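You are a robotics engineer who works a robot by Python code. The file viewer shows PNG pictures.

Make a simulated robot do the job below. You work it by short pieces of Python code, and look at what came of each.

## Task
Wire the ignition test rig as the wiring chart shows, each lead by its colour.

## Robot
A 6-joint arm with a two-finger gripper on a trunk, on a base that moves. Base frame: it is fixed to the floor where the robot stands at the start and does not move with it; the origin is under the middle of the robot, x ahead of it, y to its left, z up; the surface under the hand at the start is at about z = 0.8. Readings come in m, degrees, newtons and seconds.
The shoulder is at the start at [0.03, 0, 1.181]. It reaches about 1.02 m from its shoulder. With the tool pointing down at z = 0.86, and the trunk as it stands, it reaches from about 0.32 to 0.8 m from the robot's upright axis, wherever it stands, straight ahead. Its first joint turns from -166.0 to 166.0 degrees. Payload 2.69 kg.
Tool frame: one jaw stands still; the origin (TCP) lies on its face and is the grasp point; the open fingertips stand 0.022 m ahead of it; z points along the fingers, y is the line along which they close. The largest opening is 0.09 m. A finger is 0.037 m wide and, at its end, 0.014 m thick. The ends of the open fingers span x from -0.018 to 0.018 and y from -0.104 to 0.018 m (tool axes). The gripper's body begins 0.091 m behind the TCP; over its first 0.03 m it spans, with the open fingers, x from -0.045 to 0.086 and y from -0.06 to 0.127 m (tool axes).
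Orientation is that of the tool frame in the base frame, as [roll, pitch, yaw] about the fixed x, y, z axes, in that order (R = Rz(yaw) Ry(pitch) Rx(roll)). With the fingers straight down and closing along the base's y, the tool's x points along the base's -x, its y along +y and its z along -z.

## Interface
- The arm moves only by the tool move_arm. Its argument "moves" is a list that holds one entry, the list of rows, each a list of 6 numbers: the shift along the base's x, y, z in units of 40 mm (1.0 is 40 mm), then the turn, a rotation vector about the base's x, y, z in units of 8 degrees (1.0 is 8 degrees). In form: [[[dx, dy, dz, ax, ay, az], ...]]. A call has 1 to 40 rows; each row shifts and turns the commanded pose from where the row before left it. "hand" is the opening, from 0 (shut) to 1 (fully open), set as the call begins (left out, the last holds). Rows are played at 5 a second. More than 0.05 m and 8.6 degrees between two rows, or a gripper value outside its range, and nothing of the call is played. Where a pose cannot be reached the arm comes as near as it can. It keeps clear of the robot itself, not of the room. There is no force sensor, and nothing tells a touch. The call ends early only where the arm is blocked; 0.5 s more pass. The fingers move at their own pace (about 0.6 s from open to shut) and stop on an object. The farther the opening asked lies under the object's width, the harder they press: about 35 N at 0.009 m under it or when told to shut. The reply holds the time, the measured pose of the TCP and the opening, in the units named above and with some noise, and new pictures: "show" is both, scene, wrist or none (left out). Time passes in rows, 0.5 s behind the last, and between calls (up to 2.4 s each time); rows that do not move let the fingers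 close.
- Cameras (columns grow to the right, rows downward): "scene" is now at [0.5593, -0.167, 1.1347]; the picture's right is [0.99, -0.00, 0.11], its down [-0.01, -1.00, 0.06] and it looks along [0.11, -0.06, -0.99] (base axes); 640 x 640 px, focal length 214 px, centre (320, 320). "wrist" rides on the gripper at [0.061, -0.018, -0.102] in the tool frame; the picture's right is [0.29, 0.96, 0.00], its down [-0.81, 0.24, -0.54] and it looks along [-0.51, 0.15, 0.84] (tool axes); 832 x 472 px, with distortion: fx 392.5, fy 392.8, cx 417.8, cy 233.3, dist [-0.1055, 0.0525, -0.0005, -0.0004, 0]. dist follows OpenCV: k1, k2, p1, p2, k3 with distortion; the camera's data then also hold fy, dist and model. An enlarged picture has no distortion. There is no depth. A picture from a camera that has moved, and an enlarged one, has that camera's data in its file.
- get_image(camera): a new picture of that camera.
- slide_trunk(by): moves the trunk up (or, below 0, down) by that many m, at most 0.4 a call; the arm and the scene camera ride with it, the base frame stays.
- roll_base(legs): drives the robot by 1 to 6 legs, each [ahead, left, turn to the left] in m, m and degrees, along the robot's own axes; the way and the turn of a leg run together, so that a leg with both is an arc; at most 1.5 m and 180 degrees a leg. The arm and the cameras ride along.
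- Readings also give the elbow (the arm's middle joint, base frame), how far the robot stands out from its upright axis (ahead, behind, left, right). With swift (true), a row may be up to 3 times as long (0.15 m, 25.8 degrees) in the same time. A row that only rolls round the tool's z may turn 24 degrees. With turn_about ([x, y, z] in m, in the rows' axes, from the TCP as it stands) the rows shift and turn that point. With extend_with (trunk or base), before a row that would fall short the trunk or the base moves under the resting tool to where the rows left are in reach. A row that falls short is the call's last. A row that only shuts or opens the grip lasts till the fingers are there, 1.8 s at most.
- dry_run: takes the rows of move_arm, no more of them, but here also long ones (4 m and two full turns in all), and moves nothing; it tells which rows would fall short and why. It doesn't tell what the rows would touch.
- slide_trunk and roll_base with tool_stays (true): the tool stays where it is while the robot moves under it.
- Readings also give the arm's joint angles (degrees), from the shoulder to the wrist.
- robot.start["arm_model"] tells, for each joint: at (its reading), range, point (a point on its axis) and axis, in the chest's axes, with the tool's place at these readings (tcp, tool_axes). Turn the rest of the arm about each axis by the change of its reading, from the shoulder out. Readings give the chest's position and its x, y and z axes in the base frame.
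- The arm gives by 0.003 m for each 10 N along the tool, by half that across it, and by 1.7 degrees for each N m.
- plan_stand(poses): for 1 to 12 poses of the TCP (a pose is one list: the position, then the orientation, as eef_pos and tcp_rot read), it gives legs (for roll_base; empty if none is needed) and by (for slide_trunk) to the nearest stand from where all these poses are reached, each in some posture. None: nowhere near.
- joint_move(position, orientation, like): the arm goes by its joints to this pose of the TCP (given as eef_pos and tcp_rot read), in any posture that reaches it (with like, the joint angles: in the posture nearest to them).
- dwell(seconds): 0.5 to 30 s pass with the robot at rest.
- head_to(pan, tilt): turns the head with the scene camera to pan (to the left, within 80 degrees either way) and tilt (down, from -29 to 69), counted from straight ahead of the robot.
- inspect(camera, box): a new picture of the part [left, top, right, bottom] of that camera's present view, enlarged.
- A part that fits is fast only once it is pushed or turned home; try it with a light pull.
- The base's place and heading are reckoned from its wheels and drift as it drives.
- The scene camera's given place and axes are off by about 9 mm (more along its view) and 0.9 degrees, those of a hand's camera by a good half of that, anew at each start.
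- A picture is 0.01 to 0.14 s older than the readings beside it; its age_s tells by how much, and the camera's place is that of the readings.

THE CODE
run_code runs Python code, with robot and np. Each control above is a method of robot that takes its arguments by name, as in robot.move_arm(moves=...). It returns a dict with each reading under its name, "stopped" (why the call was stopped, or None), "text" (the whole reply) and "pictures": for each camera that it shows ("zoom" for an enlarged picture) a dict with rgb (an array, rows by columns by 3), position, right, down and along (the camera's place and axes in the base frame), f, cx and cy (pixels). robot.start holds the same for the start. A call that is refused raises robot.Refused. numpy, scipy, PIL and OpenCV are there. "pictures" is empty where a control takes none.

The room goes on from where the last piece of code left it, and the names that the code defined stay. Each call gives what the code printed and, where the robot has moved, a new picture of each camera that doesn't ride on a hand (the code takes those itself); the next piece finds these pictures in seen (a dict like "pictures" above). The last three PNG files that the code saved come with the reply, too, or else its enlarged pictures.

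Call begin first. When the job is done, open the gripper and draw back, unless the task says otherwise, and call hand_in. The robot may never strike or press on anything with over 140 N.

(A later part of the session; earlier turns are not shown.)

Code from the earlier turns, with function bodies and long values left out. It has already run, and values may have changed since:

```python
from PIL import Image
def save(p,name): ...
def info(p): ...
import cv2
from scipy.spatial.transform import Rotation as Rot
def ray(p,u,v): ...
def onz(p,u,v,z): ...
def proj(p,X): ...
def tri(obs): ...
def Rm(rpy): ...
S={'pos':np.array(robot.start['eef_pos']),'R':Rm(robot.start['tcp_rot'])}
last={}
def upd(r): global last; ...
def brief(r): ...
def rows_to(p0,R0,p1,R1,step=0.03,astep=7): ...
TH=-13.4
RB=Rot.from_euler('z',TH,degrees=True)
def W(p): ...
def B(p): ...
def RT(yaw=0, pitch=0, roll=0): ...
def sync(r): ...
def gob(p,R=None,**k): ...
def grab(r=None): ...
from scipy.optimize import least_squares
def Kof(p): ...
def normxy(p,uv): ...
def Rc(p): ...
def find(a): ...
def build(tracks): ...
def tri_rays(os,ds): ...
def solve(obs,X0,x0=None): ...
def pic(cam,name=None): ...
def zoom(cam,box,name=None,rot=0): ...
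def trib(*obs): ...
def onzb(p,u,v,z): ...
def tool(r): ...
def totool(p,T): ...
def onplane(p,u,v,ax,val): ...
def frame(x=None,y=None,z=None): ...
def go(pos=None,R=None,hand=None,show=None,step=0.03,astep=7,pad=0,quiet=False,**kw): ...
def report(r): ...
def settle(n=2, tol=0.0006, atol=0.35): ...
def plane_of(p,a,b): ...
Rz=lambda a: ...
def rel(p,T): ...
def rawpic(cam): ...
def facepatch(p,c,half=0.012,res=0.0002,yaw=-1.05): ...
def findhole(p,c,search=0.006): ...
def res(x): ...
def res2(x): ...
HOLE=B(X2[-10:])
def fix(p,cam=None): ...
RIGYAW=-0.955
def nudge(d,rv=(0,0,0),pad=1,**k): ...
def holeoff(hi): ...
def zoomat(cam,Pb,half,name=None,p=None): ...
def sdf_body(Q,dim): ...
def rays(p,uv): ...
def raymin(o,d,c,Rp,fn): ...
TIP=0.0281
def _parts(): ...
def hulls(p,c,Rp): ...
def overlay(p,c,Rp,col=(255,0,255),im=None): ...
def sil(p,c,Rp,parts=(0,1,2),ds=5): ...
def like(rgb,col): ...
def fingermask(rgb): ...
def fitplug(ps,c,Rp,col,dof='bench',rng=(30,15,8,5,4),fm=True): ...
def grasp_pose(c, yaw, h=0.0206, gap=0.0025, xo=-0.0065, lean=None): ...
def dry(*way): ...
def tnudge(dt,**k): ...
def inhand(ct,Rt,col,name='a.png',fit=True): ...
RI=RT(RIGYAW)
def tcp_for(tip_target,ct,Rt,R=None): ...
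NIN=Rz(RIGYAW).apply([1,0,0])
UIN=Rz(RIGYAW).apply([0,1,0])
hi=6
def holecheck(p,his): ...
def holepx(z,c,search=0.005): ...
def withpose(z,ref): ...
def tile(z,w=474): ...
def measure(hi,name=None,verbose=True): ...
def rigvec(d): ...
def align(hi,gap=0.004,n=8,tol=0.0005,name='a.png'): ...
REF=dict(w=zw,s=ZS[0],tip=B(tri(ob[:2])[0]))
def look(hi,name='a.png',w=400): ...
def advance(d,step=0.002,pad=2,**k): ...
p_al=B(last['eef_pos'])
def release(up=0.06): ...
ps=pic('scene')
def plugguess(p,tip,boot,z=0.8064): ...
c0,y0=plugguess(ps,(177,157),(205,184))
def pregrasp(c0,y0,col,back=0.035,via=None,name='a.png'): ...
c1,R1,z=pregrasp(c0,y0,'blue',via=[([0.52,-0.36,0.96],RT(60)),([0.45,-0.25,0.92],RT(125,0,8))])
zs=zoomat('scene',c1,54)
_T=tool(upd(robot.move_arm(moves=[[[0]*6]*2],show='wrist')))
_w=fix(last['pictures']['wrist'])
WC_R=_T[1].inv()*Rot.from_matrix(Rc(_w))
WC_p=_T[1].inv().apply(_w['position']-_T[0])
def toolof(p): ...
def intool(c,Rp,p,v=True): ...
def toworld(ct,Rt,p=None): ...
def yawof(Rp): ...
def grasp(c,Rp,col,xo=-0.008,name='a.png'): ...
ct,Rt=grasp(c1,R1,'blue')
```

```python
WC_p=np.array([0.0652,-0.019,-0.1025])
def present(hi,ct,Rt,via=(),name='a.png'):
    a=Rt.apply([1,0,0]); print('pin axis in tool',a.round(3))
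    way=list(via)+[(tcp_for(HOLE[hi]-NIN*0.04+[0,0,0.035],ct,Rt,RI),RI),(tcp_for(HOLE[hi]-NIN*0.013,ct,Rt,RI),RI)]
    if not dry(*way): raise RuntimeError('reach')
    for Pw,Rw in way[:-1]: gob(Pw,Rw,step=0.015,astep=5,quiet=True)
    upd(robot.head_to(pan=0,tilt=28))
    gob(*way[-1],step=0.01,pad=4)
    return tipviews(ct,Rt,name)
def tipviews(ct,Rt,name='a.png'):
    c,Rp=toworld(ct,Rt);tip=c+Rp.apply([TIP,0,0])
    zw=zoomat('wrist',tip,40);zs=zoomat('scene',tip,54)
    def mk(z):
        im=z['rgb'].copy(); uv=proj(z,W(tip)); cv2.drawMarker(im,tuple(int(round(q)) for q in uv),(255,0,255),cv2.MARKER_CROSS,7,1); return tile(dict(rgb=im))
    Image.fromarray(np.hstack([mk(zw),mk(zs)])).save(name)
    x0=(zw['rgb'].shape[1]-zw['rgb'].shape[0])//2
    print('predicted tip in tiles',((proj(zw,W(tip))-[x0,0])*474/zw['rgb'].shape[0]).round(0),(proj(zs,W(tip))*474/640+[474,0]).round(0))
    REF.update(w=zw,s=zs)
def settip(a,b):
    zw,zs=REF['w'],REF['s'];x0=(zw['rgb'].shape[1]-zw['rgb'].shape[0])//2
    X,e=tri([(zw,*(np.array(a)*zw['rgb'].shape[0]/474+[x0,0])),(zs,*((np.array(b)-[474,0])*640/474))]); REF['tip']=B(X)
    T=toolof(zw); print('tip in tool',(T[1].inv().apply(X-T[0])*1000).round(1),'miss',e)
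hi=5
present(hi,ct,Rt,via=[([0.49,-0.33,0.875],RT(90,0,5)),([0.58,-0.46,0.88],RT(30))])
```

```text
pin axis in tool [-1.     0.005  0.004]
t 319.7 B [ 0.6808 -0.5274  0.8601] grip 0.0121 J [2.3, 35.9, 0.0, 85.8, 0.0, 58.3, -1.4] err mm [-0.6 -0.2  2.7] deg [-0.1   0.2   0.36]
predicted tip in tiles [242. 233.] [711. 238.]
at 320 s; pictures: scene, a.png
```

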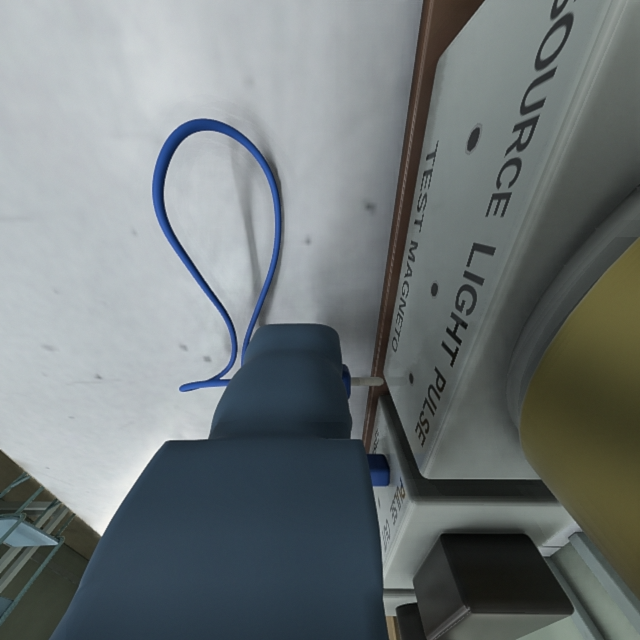

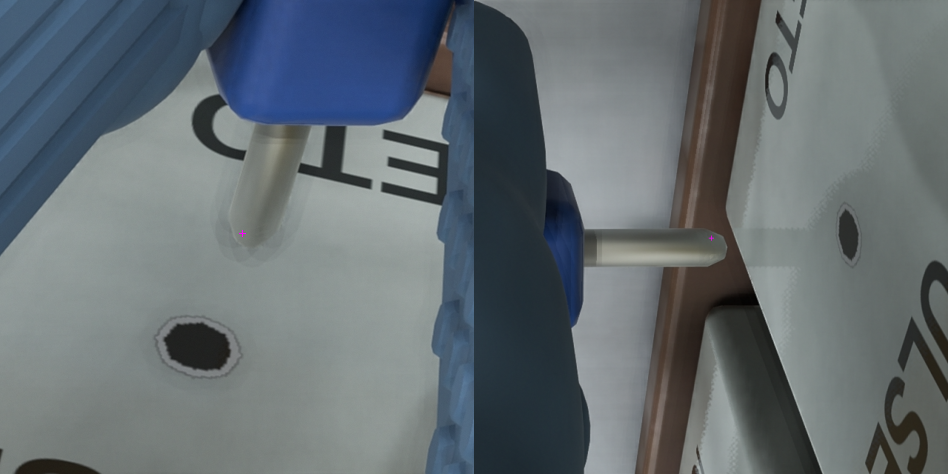

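```python
def enter(hi):
    global p_al,gap_al
    d=align(hi,0.0045,name='a.png'); i0=np.array(Image.open('a.png').resize((600,300)))
    p_al=B(last['eef_pos']);gap_al=d[0]
    if np.hypot(d[1],d[2])>0.0008: print('NOT ALIGNED'); return
    r=go(S['pos']+W(rigvec([d[0]+0.003,0,0])),step=0.002,pad=2); print('advance',((B(r['eef_pos'])-p_al)*1000).round(1))
    Image.fromarray(np.hstack([i0,look(hi,None,300)])).save('a.png')
settip((248,239),(725,247)); enter(hi)
```

```text
tip in tool [-35.5  -8.1  10.1] miss [0.0007, 0.0007]
hole-tip mm (gap,u,z) [12.59 -0.79 -2.44] miss [0.0006, 0.0006] dia 4.5 4.5 contrast 0.26 0.41
hole-tip mm (gap,u,z) [ 4.65 -0.71 -0.16] miss [0.0007, 0.0007] dia 4.5 4.4 contrast 0.3 0.52
hole-tip mm (gap,u,z) [4.6  0.42 0.5 ] miss [0.0007, 0.0007] dia 4.5 4.4 contrast 0.3 0.53
hole-tip mm (gap,u,z) [ 3.64 -0.51 -0.13] miss [0.0007, 0.0007] dia 4.5 4.5 contrast 0.3 0.52
hole-tip mm (gap,u,z) [ 4.7  -0.36  0.18] miss [0.0007, 0.0007] dia 4.4 4.4 contrast 0.29 0.53
t 324.7 B [ 0.6961 -0.5285  0.8577] grip 0.0121 J [2.4, 38.2, 0.0, 82.0, 0.0, 59.8, -1.7] err mm [-0.3  0.4  2.5] deg [0.   0.3  0.55]
advance [ 7.6 -0.3  0.9]
at 325 s; pictures: scene, a.png
```

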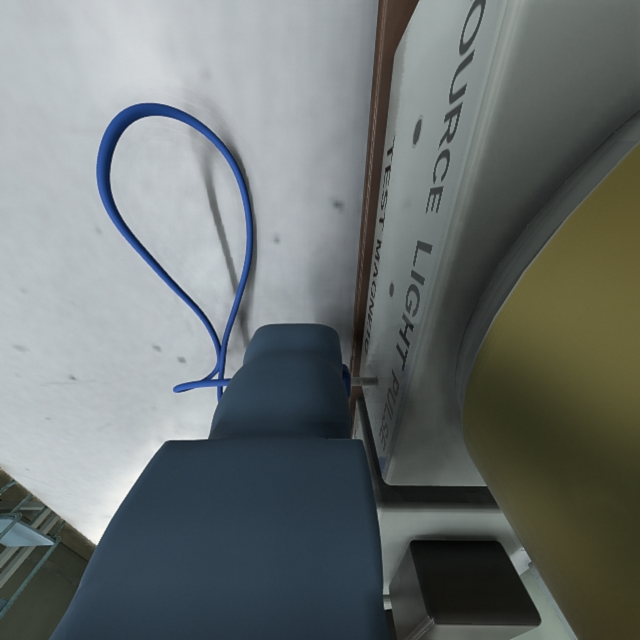

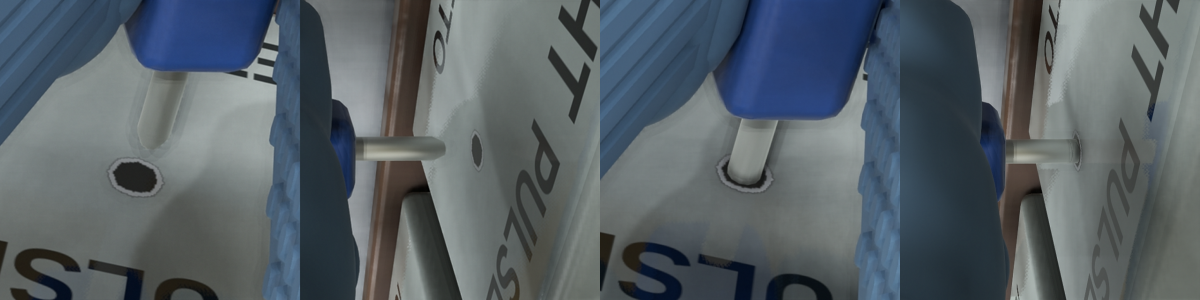

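```python
def depth(): return ((B(last['eef_pos'])-p_al)@NIN-gap_al)*1000
def home(hi):
    advance(0.008,quiet=True); d1=depth(); print('depth',round(d1,1))
    if d1<5.5: print('BLOCKED?'); look(hi); return False
    advance(0.007,quiet=True); print('depth',round(depth(),1))
    advance(0.0028,quiet=True); print('depth',round(depth(),1))
    advance(-0.006,quiet=True); print('depth relaxed',round(depth(),1)); report(last)
    upd(robot.head_to(pan=-3,tilt=28)); look(hi,'a.png',350); return True
home(hi)
```

```text
depth 8.3
depth 15.1
depth 15.3
depth relaxed 15.2
t 329.5 B [ 0.7085 -0.5297  0.8576] grip 0.0121 J [2.3, 40.0, 0.0, 78.9, 0.0, 61.3, -1.5] err mm [ 0.2 -0.7  2.4] deg [0.01 0.4  0.45]
at 331 s; pictures: scene, a.png
```

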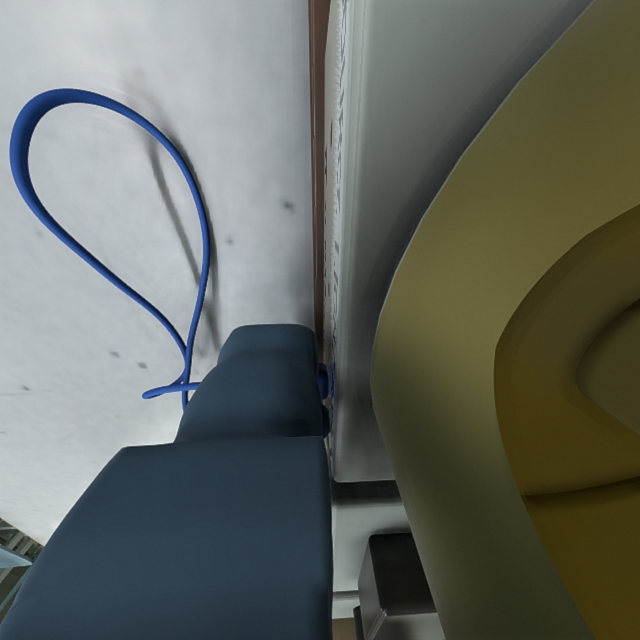

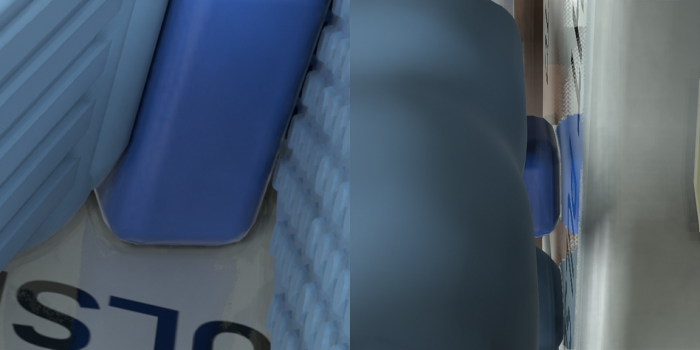

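```python
release()
upd(robot.head_to(pan=0,tilt=0))
gob([0.58,-0.58,1.03],RT(),pad=1,hand=1.0)
ps=pic('scene'); w=pic('wrist','w.png')
```

```text
t 334.6 B [ 0.6854 -0.5264  0.916 ] grip 0.018 J [2.2, 33.3, 0.0, 81.0, 0.0, 65.9, -1.4] err mm [1.1 0.3 0.8] deg [0.01 0.4  0.45]
t 337.6 B [ 0.582  -0.5792  1.032 ] grip 0.0894 J [8.5, 15.3, 0.0, 91.1, 0.2, 73.6, -8.4] err mm [2.  0.8 2. ] deg [0.3 0.1 0.2]
at 338 s; pictures: scene, w.png
```

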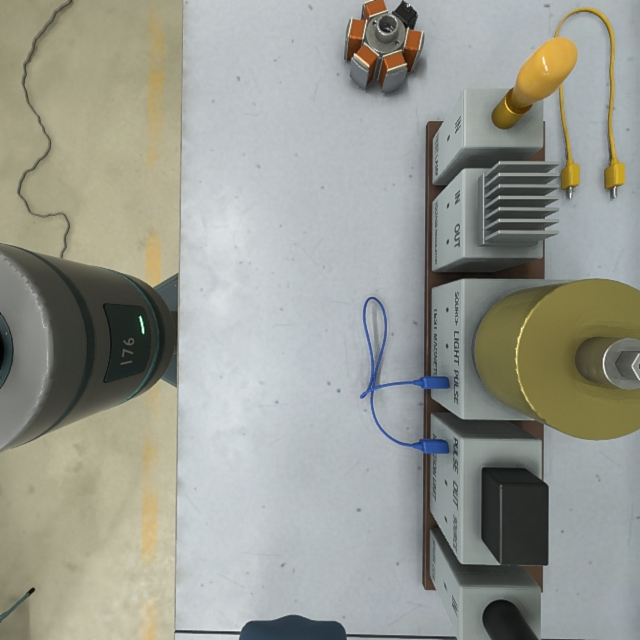

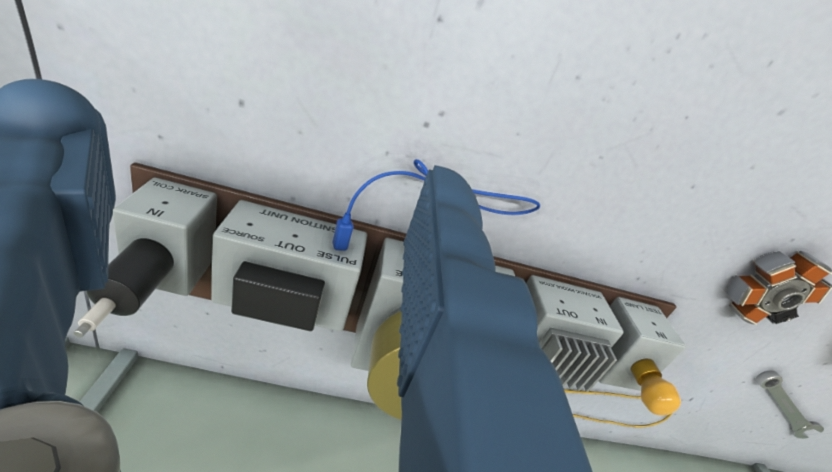

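```python
def base():
    x,y,h=last['robot x, y, heading']; return B([x,y,0])[:2],h-TH
def drive(n,u):
    (n0,u0),h=base(); d=Rz(-h).apply([n-n0,u-u0,0])
    r=robot.roll_base(legs=[[float(d[0]),float(d[1]),0]]); sync(r); print('base',base(),r['stopped']); return r
gob([0.55,-0.55,1.12],RT(),quiet=True)
r=drive(0.07,0.28)
gob([0.62,0.26,1.05],RT(),pad=2)
ps=pic('scene')
z=zoom('scene',[150,150,470,470],'a.png')
```

```text
base (array([0.0724, 0.2864]), 0.3000000000000007) None
t 344.7 B [0.6192 0.259  1.0504] grip 0.0894 J [3.3, 14.6, 0.0, 89.2, 0.1, 76.0, -3.1] err mm [-0.8 -1.   0.4] deg [ 0.2 -0.1  0. ]
at 345 s; pictures: scene, a.png
```

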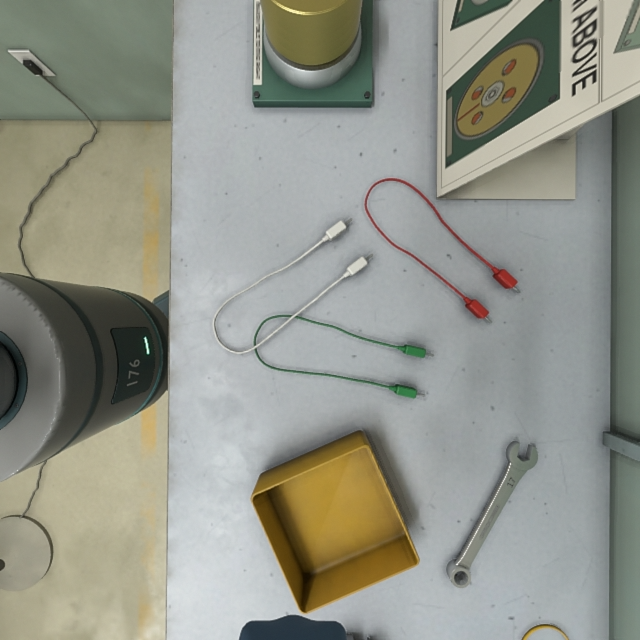

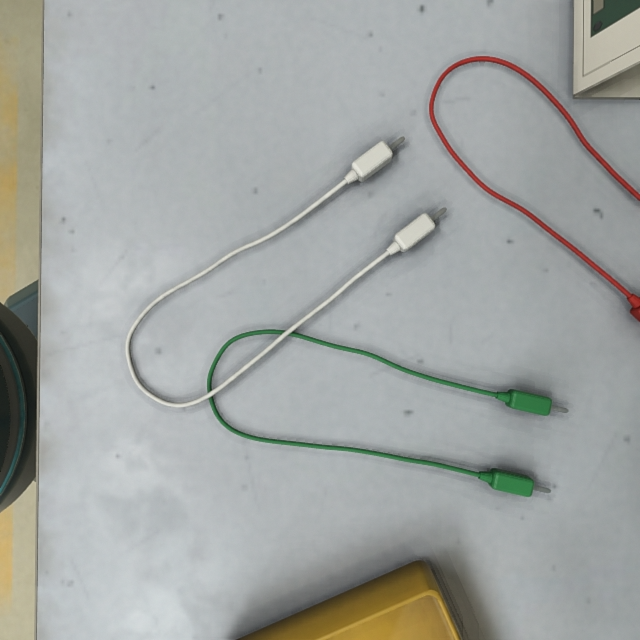

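```python
c0,y0=plugguess(z,(443,209),(392,250));print(c0,y0)
upd(robot.head_to(pan=-22,tilt=25))
c1,R1,z=pregrasp(c0,y0,'white',via=[([c0[0],c0[1]-0.02,0.93],RT(y0,0,10))])
lk=like(z['rgb'],'white')
Image.fromarray(np.hstack([overlay(z,c1,R1)[:474,179:653],np.repeat((lk[:474,179:653,None]*255).astype(np.uint8),3,2)])).save('a.png')
```

```text
len 0.045
[0.6791 0.4461 0.8064] 38.32172531511357
t 349.8 B [0.6769 0.4373 0.855 ] grip 0.0188 J [-8.7, 38.6, 0.0, 83.7, 16.1, 67.0, -37.2] err mm [ 0.1 -1.3  0.9] deg [0.08 0.06 0.18]
fit [0.6793 0.446  0.8064] rpy [ 0.   0.  36.1] n [120] med px 1.21
at 350 s; pictures: scene, a.png
```

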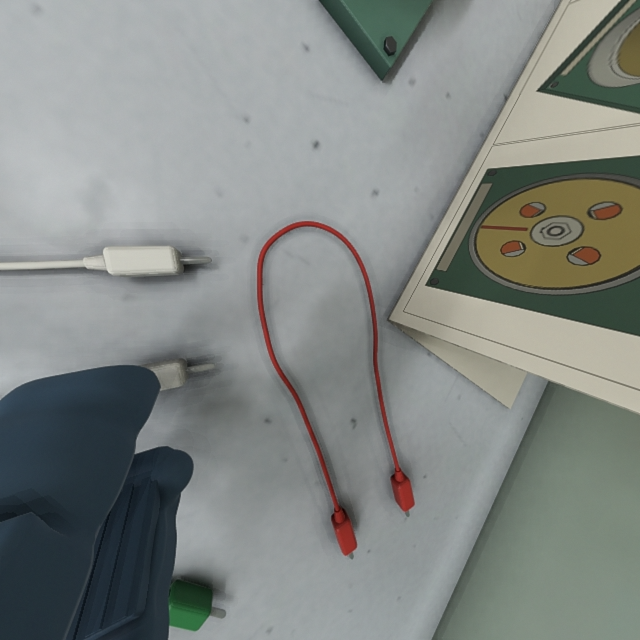

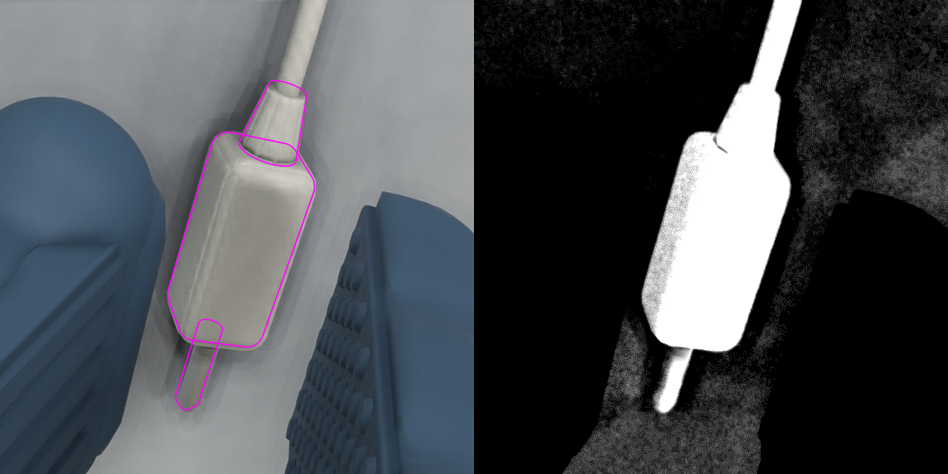

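```python
ct,Rt=grasp(c1,R1,'white')
```

```text
fit [0.6785 0.4465 0.8064] rpy [ 0.   0.  36.6] n [135] med px 1.11
   in tool: centre mm [-7.7 -9.3 24.8] axis [-1.     0.006  0.008] TCPz 0.8328
fit [0.6793 0.4453 0.8064] rpy [ 0.   0.  36.6] n [123] med px 0.92
   in tool: centre mm [-7.8 -9.9 17.2] axis [-1.     0.003  0.007] TCPz 0.8257
fit [0.6793 0.4463 0.8064] rpy [ 0.   0.  37.1] n [87] med px 1.43
   in tool: centre mm [-7.9 -8.8 14.9] axis [-1.     0.013  0.009] TCPz 0.8232
t 354.8 B [0.6701 0.443  0.8215] grip 0.0149 J [-9.0, 39.8, 0.0, 87.3, 17.4, 61.8, -36.6] err mm [-1.  -0.4  0.1] deg [ 0.2  -0.1   0.16]
t 356.2 B [0.6701 0.4434 0.822 ] grip 0.0121 J [-9.1, 39.8, 0.0, 87.2, 17.3, 61.8, -36.5] err mm [-1.  -0.   0.6] deg [ 0.2  -0.1   0.36]
fit [0.6801 0.4468 0.8064] rpy [ 0.   0.  35.6] n [81] med px 0.88
   in tool: centre mm [-9.1 -8.1 12.8] axis [-1.    -0.011  0.001] TCPz 0.821
t 357.5 B [0.6704 0.4424 0.852 ] grip 0.0121 J [-9.0, 37.6, 0.0, 85.9, 16.8, 65.2, -35.4] err mm [-0.6 -1.   0.6] deg [ 0.2  -0.1   0.16]
at 358 s; pictures: scene, a.png
```

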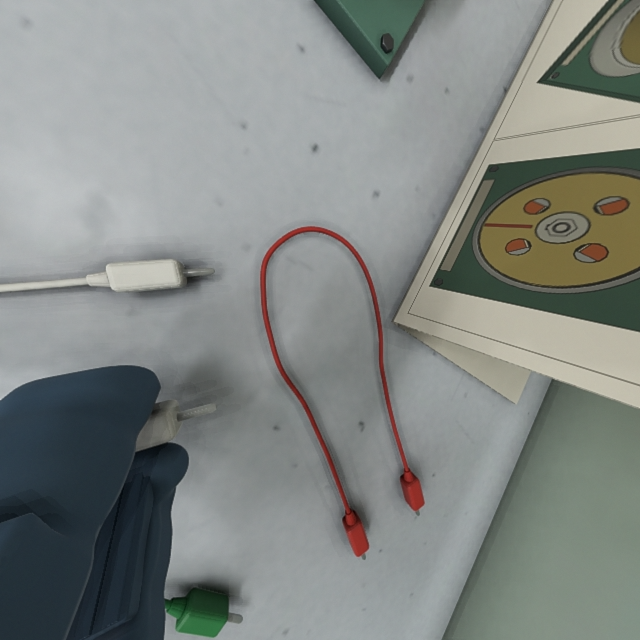

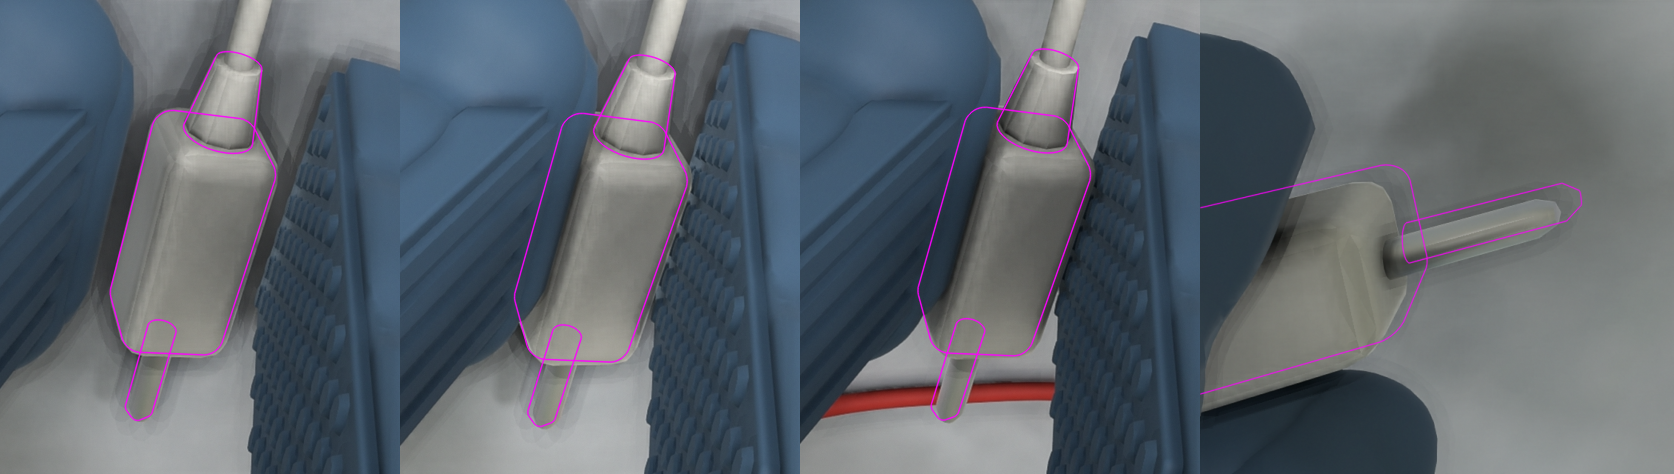

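```python
def fixdepth(ct,zt=0.0105):
    d=ct-WC_p; return WC_p+d*(zt-WC_p[2])/d[2]
ct=fixdepth(ct)
upd(robot.head_to(pan=5,tilt=10))
gob([0.60,0.42,1.06],RT(15),step=0.015)
s1=pic('scene')
r=robot.slide_trunk(by=0.28); sync(r); report(r)
upd(robot.dwell(seconds=2))
save(s1,'a.png')
```

```text
t 362.3 B [0.5997 0.4196 1.0605] grip 0.0121 J [-14.7, 14.2, 0.0, 88.3, 0.2, 77.8, -0.5] err mm [-0.3 -0.4  0.5] deg [0.11 0.34 0.3 ]
t 366.9 B [0.5985 0.4206 1.3388] grip 0.0121 J [-14.8, 13.9, 0.0, 88.7, 0.2, 77.2, -0.4] err mm [0. 0. 0.] deg [0. 0. 0.]
at 369 s; pictures: scene, a.png
```

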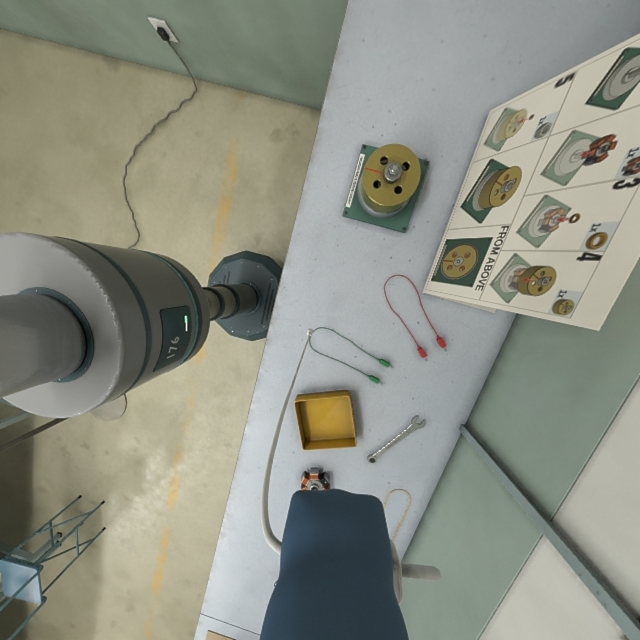

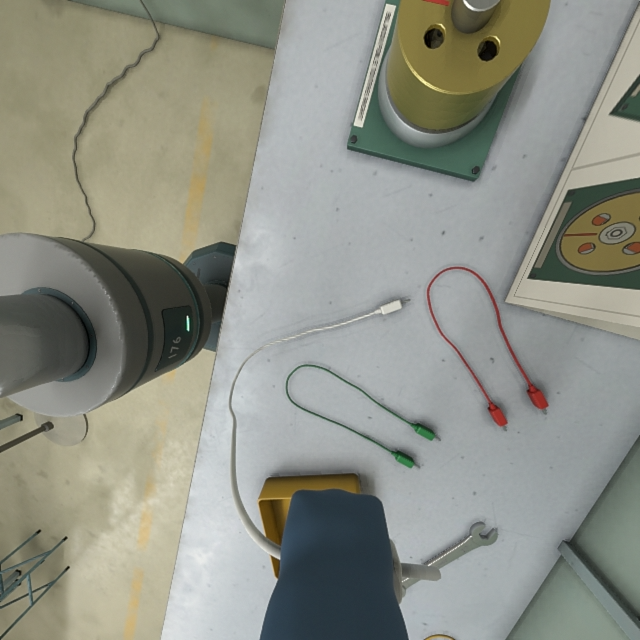

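```python
def hangviews(name='a.png'):
    upd(robot.head_to(pan=25,tilt=5)); a=zoom('scene',[260,230,500,470])
    upd(robot.head_to(pan=-15,tilt=5)); b=zoom('scene',[110,230,350,470])
    Image.fromarray(np.hstack([a['rgb'],b['rgb']])).save(name); return a,b
ha,hb=hangviews()
```

```text
at 375 s; pictures: scene, a.png
```

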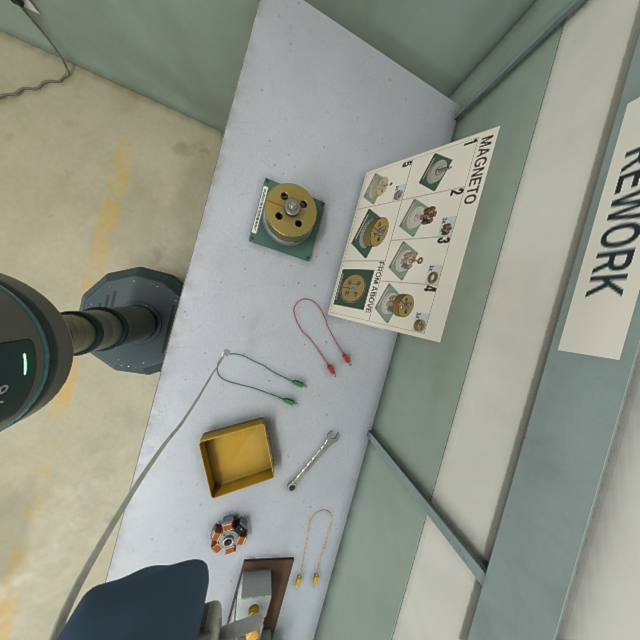

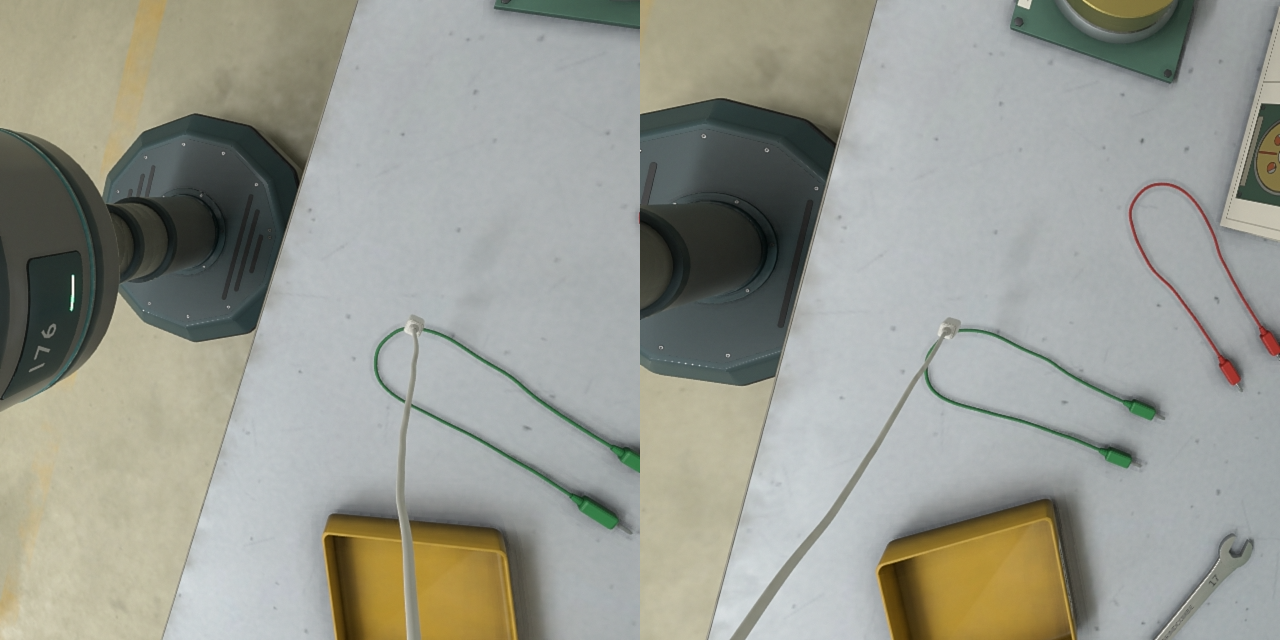

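```python
print(trib((ha,414,324),(hb,309,327)),B(last['eef_pos']))
upd(robot.head_to(pan=0,tilt=10))
gob([0.56,0.30,1.37],RT(0),step=0.012,astep=3)
r=drive(0.06,-0.33)
upd(robot.dwell(seconds=2))
```

```text
(array([0.5558, 0.3947, 0.8754]), [0.0001, 0.0001]) [0.5985 0.4202 1.3415]
t 378.6 B [0.5626 0.2997 1.3692] grip 0.0121 J [-1.7, 5.8, 0.0, 94.5, -0.4, 79.6, 2.3] err mm [ 2.6 -0.3 -0.8] deg [-0.5 -0.2 -0.5]
base (array([ 0.0587, -0.3361]), -0.5) None
at 385 s; pictures: scene
```

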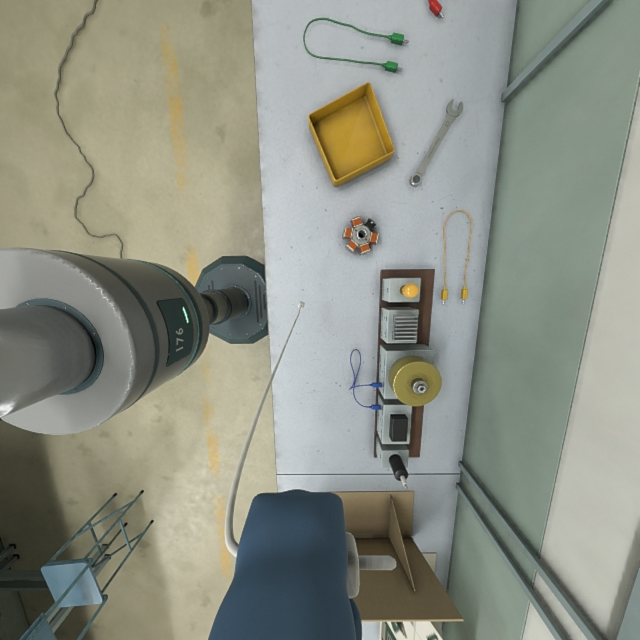

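```python
gob([0.545,-0.10,1.34],RT(0),step=0.012,pad=5,quiet=True)
gob([0.545,-0.11,1.295],step=0.008,quiet=True)
gob([0.555,-0.19,1.22],step=0.012,quiet=True)
gob([0.57,-0.28,1.06],step=0.015)
r=robot.slide_trunk(by=-0.28,tool_stays=True); sync(r); report(r)
gob([0.60,-0.34,0.93],RT(0),step=0.015,pad=3)
```

```text
t 401.3 B [ 0.5705 -0.2804  1.0604] grip 0.0121 J [-7.1, 28.1, 0.0, 115.2, 0.1, 36.6, 6.7] err mm [ 0.5 -0.4  0.4] deg [ 0.  -0.  -0.1]
t 405.9 B [ 0.569  -0.2794  1.0623] grip 0.0121 J [-7.1, 9.9, 0.0, 93.8, 0.0, 76.2, 6.7] err mm [0. 0. 0.] deg [0. 0. 0.]
t 408.5 B [ 0.6005 -0.3426  0.93  ] grip 0.0121 J [0.1, 18.8, 0.0, 102.5, 0.0, 58.6, -0.5] err mm [ 0.5 -2.6  0. ] deg [ 0.  -0.  -0.1]
at 409 s; pictures: scene
```

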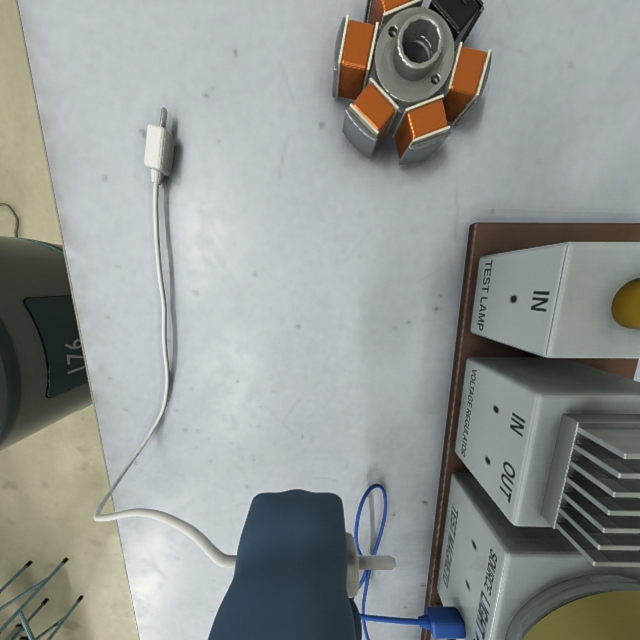

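```python
HOLE0=HOLE.copy();RIGYAW0=RIGYAW
def relocate(p,picks):
    global HOLE,RIGYAW,NIN,UIN,RI
    idx=list(picks);c=HOLE0[4]
    def ap(v): return Rz(v[2]).apply(HOLE0-c)+c+[v[0],v[1],0]
    def fit(obs):
        so=least_squares(lambda v:np.concatenate([proj(q,W(ap(v)[h]))-uv for q,h,uv in obs]),[0,0,0.],x_scale=[.001,.001,.1],loss='soft_l1'); return so.x,np.abs(so.fun).max()
    v,e=fit([(p,h,np.array(picks[h],float)) for h in idx]); H=ap(v); obs=[]
    for q in (p,pic('wrist')):
        for h in range(10):
            uv=proj(q,W(H[h]));Hh,Ww=q['rgb'].shape[:2];d=W(H[h])-q['position']
            if d@q['along']/np.linalg.norm(d)<0.55 or not(15<uv[0]<Ww-15 and 15<uv[1]<Hh-15): continue
            f_=findhole(q,H[h],0.004)
            if f_ is not None and 3.8<f_[1]<5.3: obs.append((q,h,f_[0]))
    if len(obs)>=3: v,e=fit(obs)
    HOLE=ap(v);RIGYAW=RIGYAW0+v[2];NIN=Rz(RIGYAW).apply([1,0,0]);UIN=Rz(RIGYAW).apply([0,1,0]);RI=RT(RIGYAW)
    print('shift',v.round(4),'max px',round(e,2),[(o[0]['cam'][0],o[1]) for o in obs])
ps=pic('scene')
relocate(ps,{0:(513,299),1:(497,409),2:(487,460),3:(474,545)})
hi=2
present(hi,ct,Rt)
```

```text
shift [-0.004   0.0064  0.0053] max px 0.73 [('s', 0), ('s', 1), ('s', 2), ('s', 3), ('s', 4), ('w', 1)]
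pin axis in tool [-1.    -0.011  0.001]
t 413.7 B [ 0.6799 -0.3662  0.8543] grip 0.0121 J [2.4, 33.5, 0.0, 91.1, 0.1, 55.0, -2.4] err mm [ 0.6 -0.5 -2.4] deg [ 0.1  -0.2   0.35]
predicted tip in tiles [240. 233.] [713. 238.]
at 414 s; pictures: scene, a.png
```

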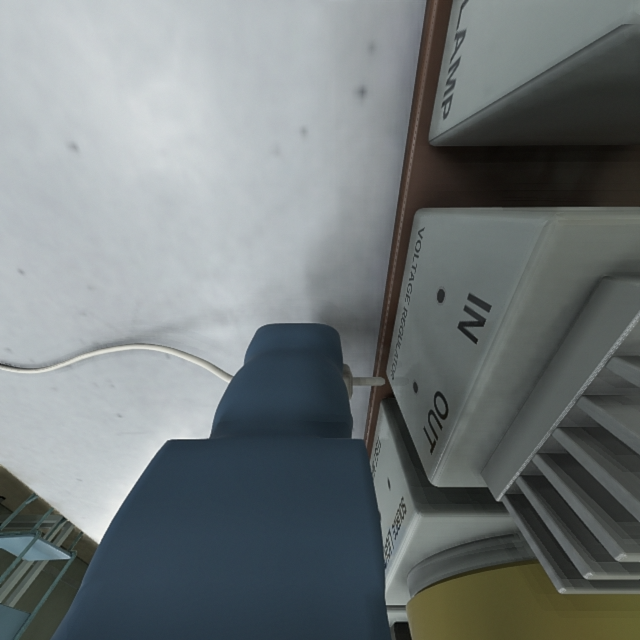

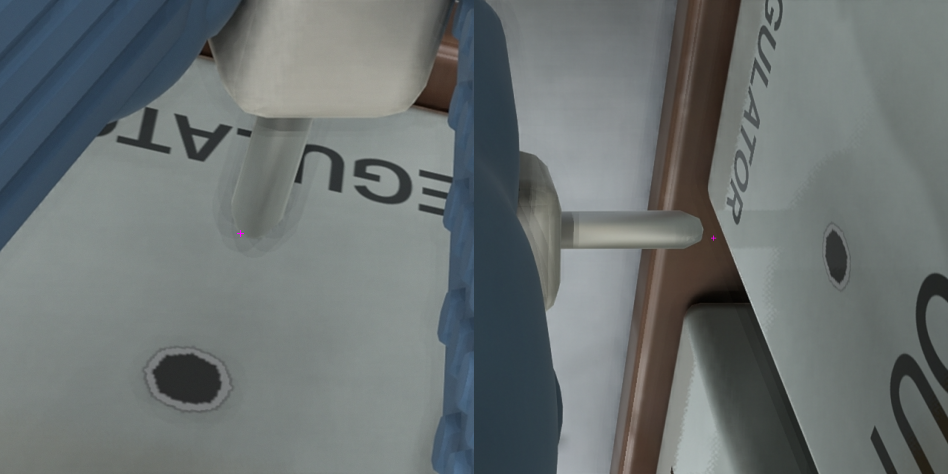

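```python
settip((252,230),(701,231)); enter(hi)
```

```text
tip in tool [-34.8  -7.9  10.4] miss [0.0003, 0.0003]
hole-tip mm (gap,u,z) [12.23 -1.36  2.  ] miss [0.0004, 0.0004] dia 4.5 4.5 contrast 0.36 0.46
hole-tip mm (gap,u,z) [ 4.43 -0.79 -0.34] miss [0.0004, 0.0004] dia 4.5 4.5 contrast 0.43 0.58
hole-tip mm (gap,u,z) [4.43 0.31 0.06] miss [0.0004, 0.0004] dia 4.5 4.5 contrast 0.42 0.58
t 416.8 B [ 0.6936 -0.3672  0.8575] grip 0.0121 J [2.5, 35.3, 0.0, 87.5, 0.1, 56.8, -2.4] err mm [-0.8  0.7 -1. ] deg [ 0.1  -0.2   0.35]
advance [ 6.  -0.5  1.1]
at 417 s; pictures: scene, a.png
```

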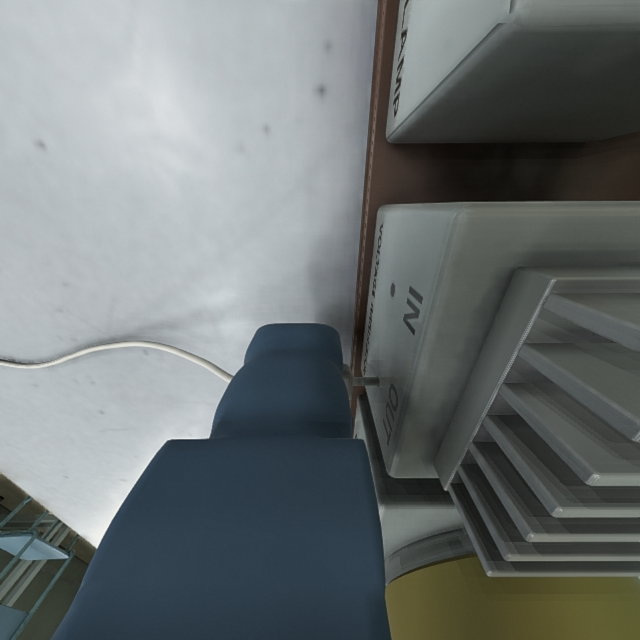

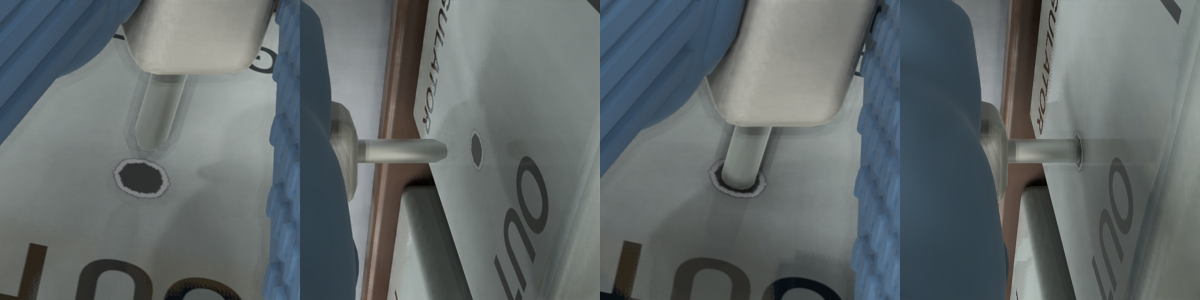

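```python
ok=home(hi)
```

```text
depth 8.3
depth 12.9
depth 13.0
depth relaxed 12.9
t 421.6 B [ 0.7049 -0.3677  0.8569] grip 0.0121 J [2.4, 36.9, 0.0, 84.7, 0.1, 58.2, -2.3] err mm [-1.2  0.4 -1.6] deg [-0.   -0.1   0.25]
at 423 s; pictures: scene, a.png
```

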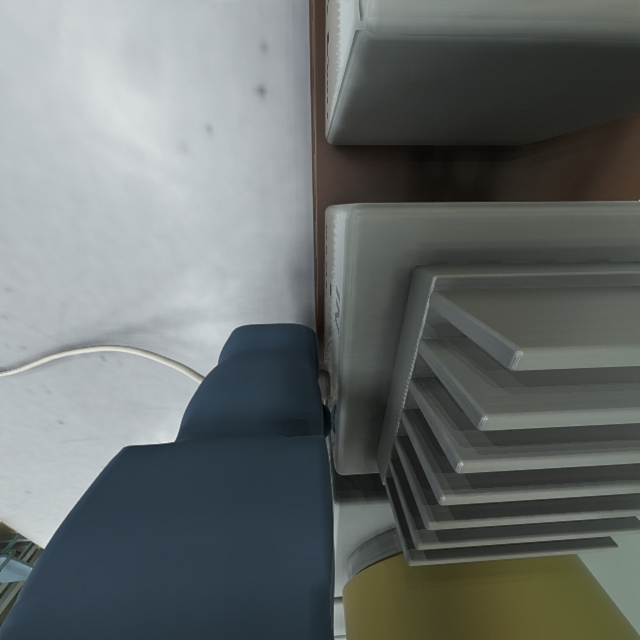

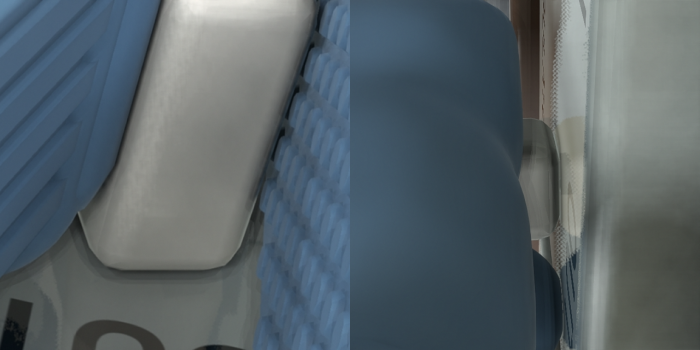

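```python
def seatview(hi):
    # scene camera over the panel's plane, looking down on the plug
    upd(robot.head_to(pan=0,tilt=0))
    gob(HOLE[hi]-NIN*0.02-UIN*0.114+[0,0,0.135],RI,pad=2,quiet=True)
    z=zoomat('scene',HOLE[hi]-NIN*0.01,54); return z
release()
gob(B(S['pos'])+[0,0,0.065],quiet=True)
z=seatview(hi); save(z,'a.png')
gob([0.55,-0.28,0.98],RT(),pad=1)
ps=pic('scene')
```

```text
t 426.6 B [ 0.6831 -0.3653  0.9166] grip 0.0179 J [2.4, 30.3, 0.0, 86.4, 0.1, 63.0, -2.3] err mm [ 0.9  0.4 -1.9] deg [-0.   -0.2   0.35]
t 432.9 B [ 0.5487 -0.2799  0.9787] grip 0.0179 J [-7.6, 9.9, 0.0, 107.0, -0.4, 62.8, 7.0] err mm [-1.3  0.1 -1.3] deg [-0.4 -0.1  0.4]
at 433 s; pictures: scene, a.png
```

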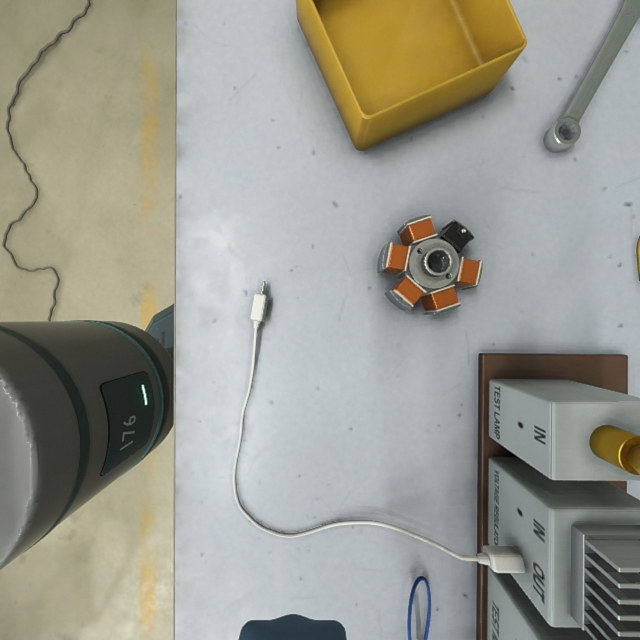

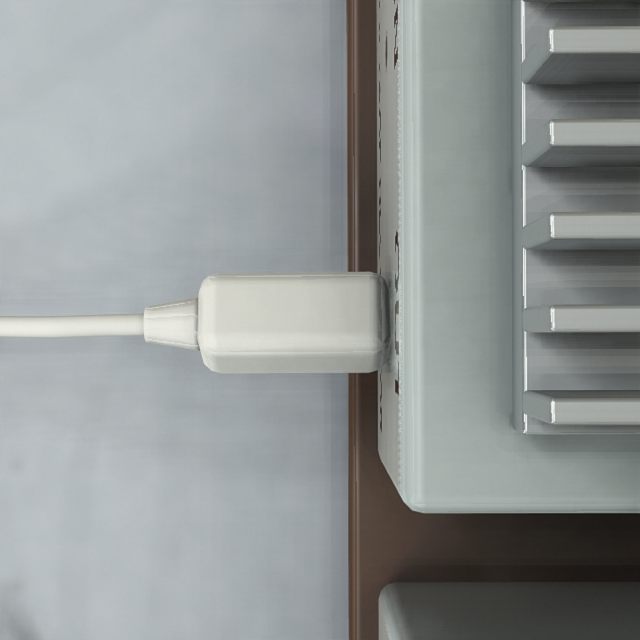

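```python
c0,y0=plugguess(ps,(263,281),(257,329));print(c0,y0)
upd(robot.head_to(pan=-22,tilt=25))
c1,R1,z=pregrasp(c0,y0,'white',via=[([c0[0],c0[1]-0.02,0.92],RT(y0,0,10))],name='b.png')
```

```text
len 0.0505
[ 0.4949 -0.1557  0.8064] 82.60770844501548
t 439.2 B [ 0.4967 -0.1612  0.8527] grip 0.0179 J [-19.6, 24.5, 0.0, 109.1, 8.7, 61.6, -68.9] err mm [-1.9  1.6 -1.4] deg [ 0.38 -0.15  0.19]
fit [ 0.4968 -0.1525  0.8064] rpy [ 0.   0.  79.5] n [85] med px 0.48
at 439 s; pictures: scene, b.png
```

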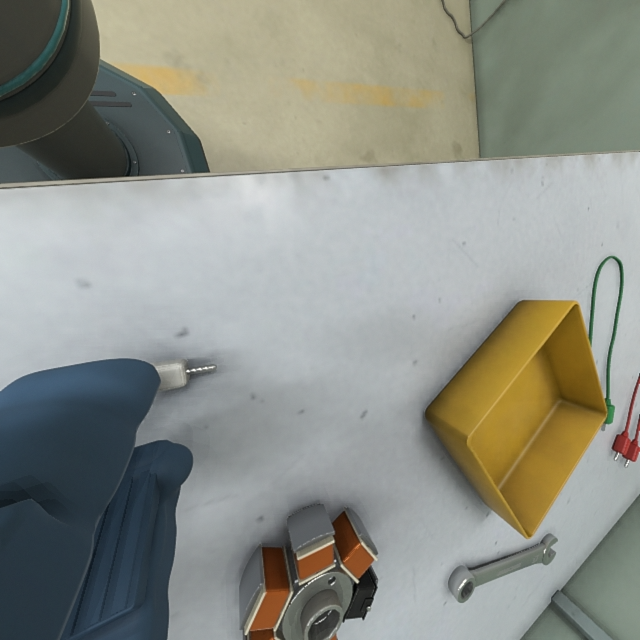

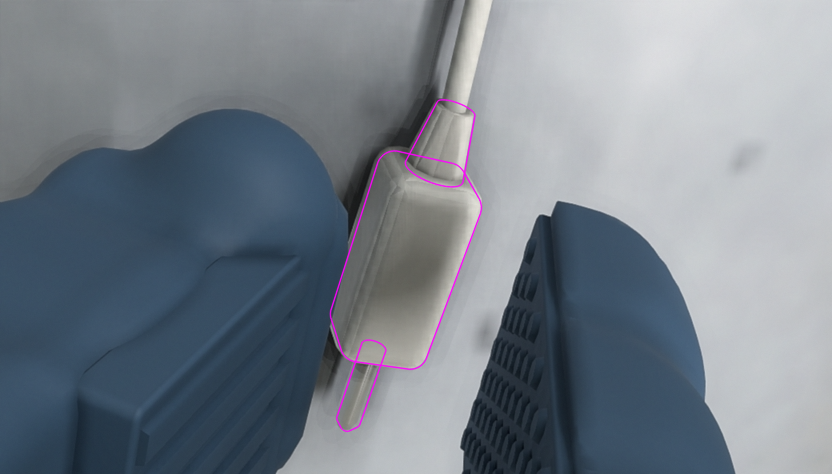

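```python
ct,Rt=grasp(c1,R1,'white'); ct=fixdepth(ct)
```

```text
fit [ 0.4964 -0.1544  0.8064] rpy [ 0.   0.  79.3] n [43] med px 0.44
   in tool: centre mm [-5.8 -8.7 23.7] axis [-1.    -0.003  0.001] TCPz 0.8316
fit [ 0.4967 -0.1543  0.8064] rpy [ 0.   0.  79.5] n [78] med px 0.1
   in tool: centre mm [-7.3 -9.9 27.1] axis [-1.     0.     0.002] TCPz 0.8352
fit [ 0.4958 -0.1544  0.8064] rpy [ 0.   0.  79.5] n [43] med px 0.45
   in tool: centre mm [-7.2 -9.3 17. ] axis [-1.     0.001  0.003] TCPz 0.8254
fit [ 0.4955 -0.1525  0.8064] rpy [ 0.   0.  79.3] n [44] med px 0.47
   in tool: centre mm [-8.5 -8.6 15.9] axis [-1.    -0.     0.002] TCPz 0.8241
t 445.1 B [ 0.4906 -0.161   0.821 ] grip 0.0147 J [-19.5, 26.7, 0.0, 111.7, 10.0, 56.9, -67.1] err mm [-0.3  1.7 -0.6] deg [ 0.13  0.18 -0.01]
t 446.5 B [ 0.4903 -0.161   0.8212] grip 0.0118 J [-19.6, 26.7, 0.0, 111.6, 10.0, 57.0, -66.9] err mm [-0.6  1.7 -0.4] deg [ 0.13  0.18 -0.01]
fit [ 0.497  -0.1534  0.8064] rpy [ 0.   0.  79.3] n [40] med px 0.37
   in tool: centre mm [-7.8 -7.7 12.4] axis [-1.    -0.     0.002] TCPz 0.8205
t 447.8 B [ 0.4898 -0.1615  0.8508] grip 0.0118 J [-19.5, 24.0, 0.0, 110.6, 9.5, 60.8, -66.3] err mm [-1.1  1.2 -0.8] deg [-0.18  0.13 -0.01]
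at 448 s; pictures: scene, a.png
```

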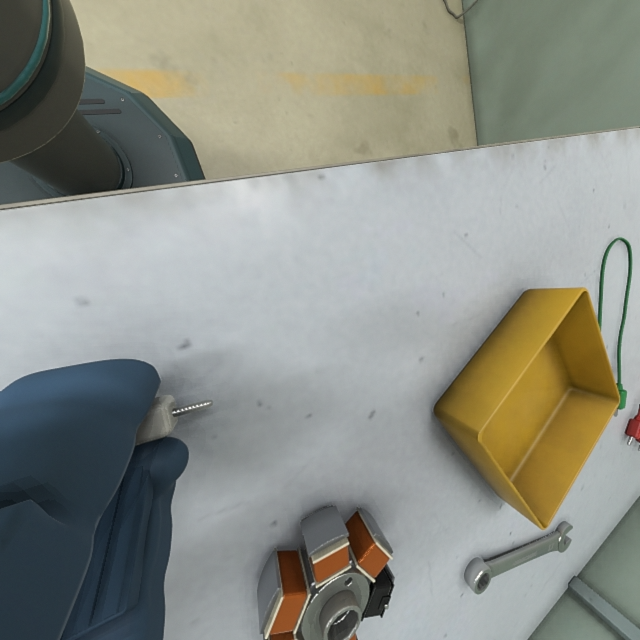

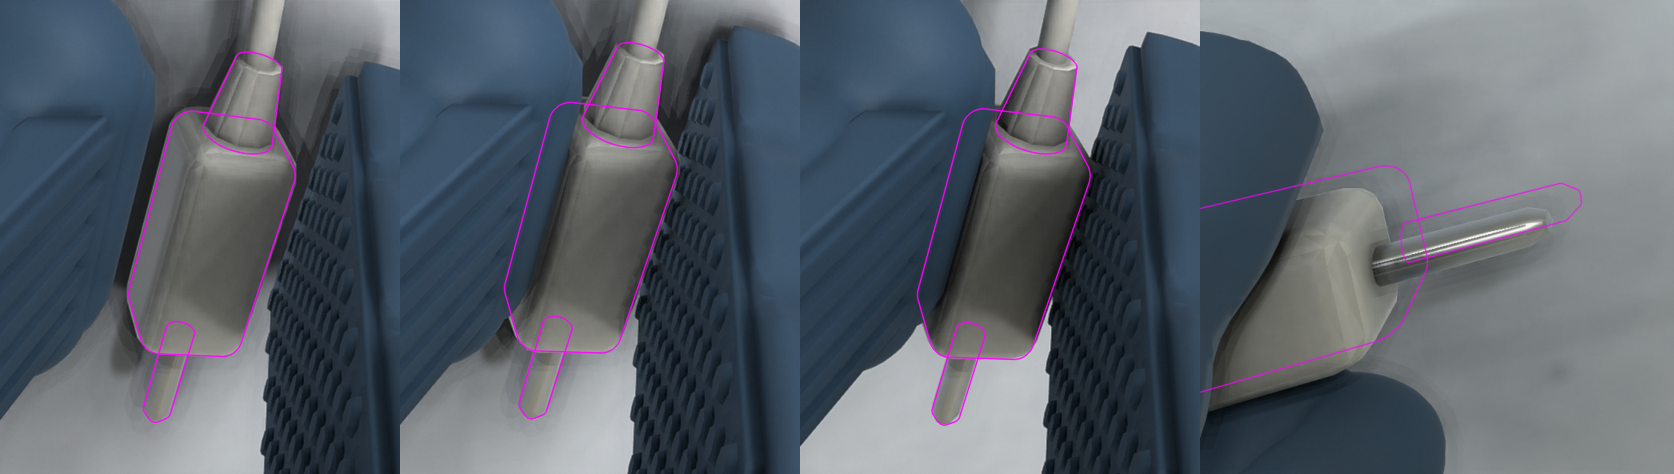

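```python
hi=0
present(hi,ct,Rt,via=[([0.52,-0.19,0.885],RT(55,0,5)),([0.59,-0.24,0.89],RT(15))])
```

```text
pin axis in tool [-1.    -0.     0.002]
t 456.2 B [ 0.6813 -0.2519  0.8554] grip 0.0118 J [-8.7, 34.6, 0.0, 89.1, -0.1, 56.2, 9.1] err mm [-0.8 -0.4 -1.3] deg [-0.1   0.   -0.05]
predicted tip in tiles [243. 235.] [712. 235.]
at 456 s; pictures: scene, a.png
```

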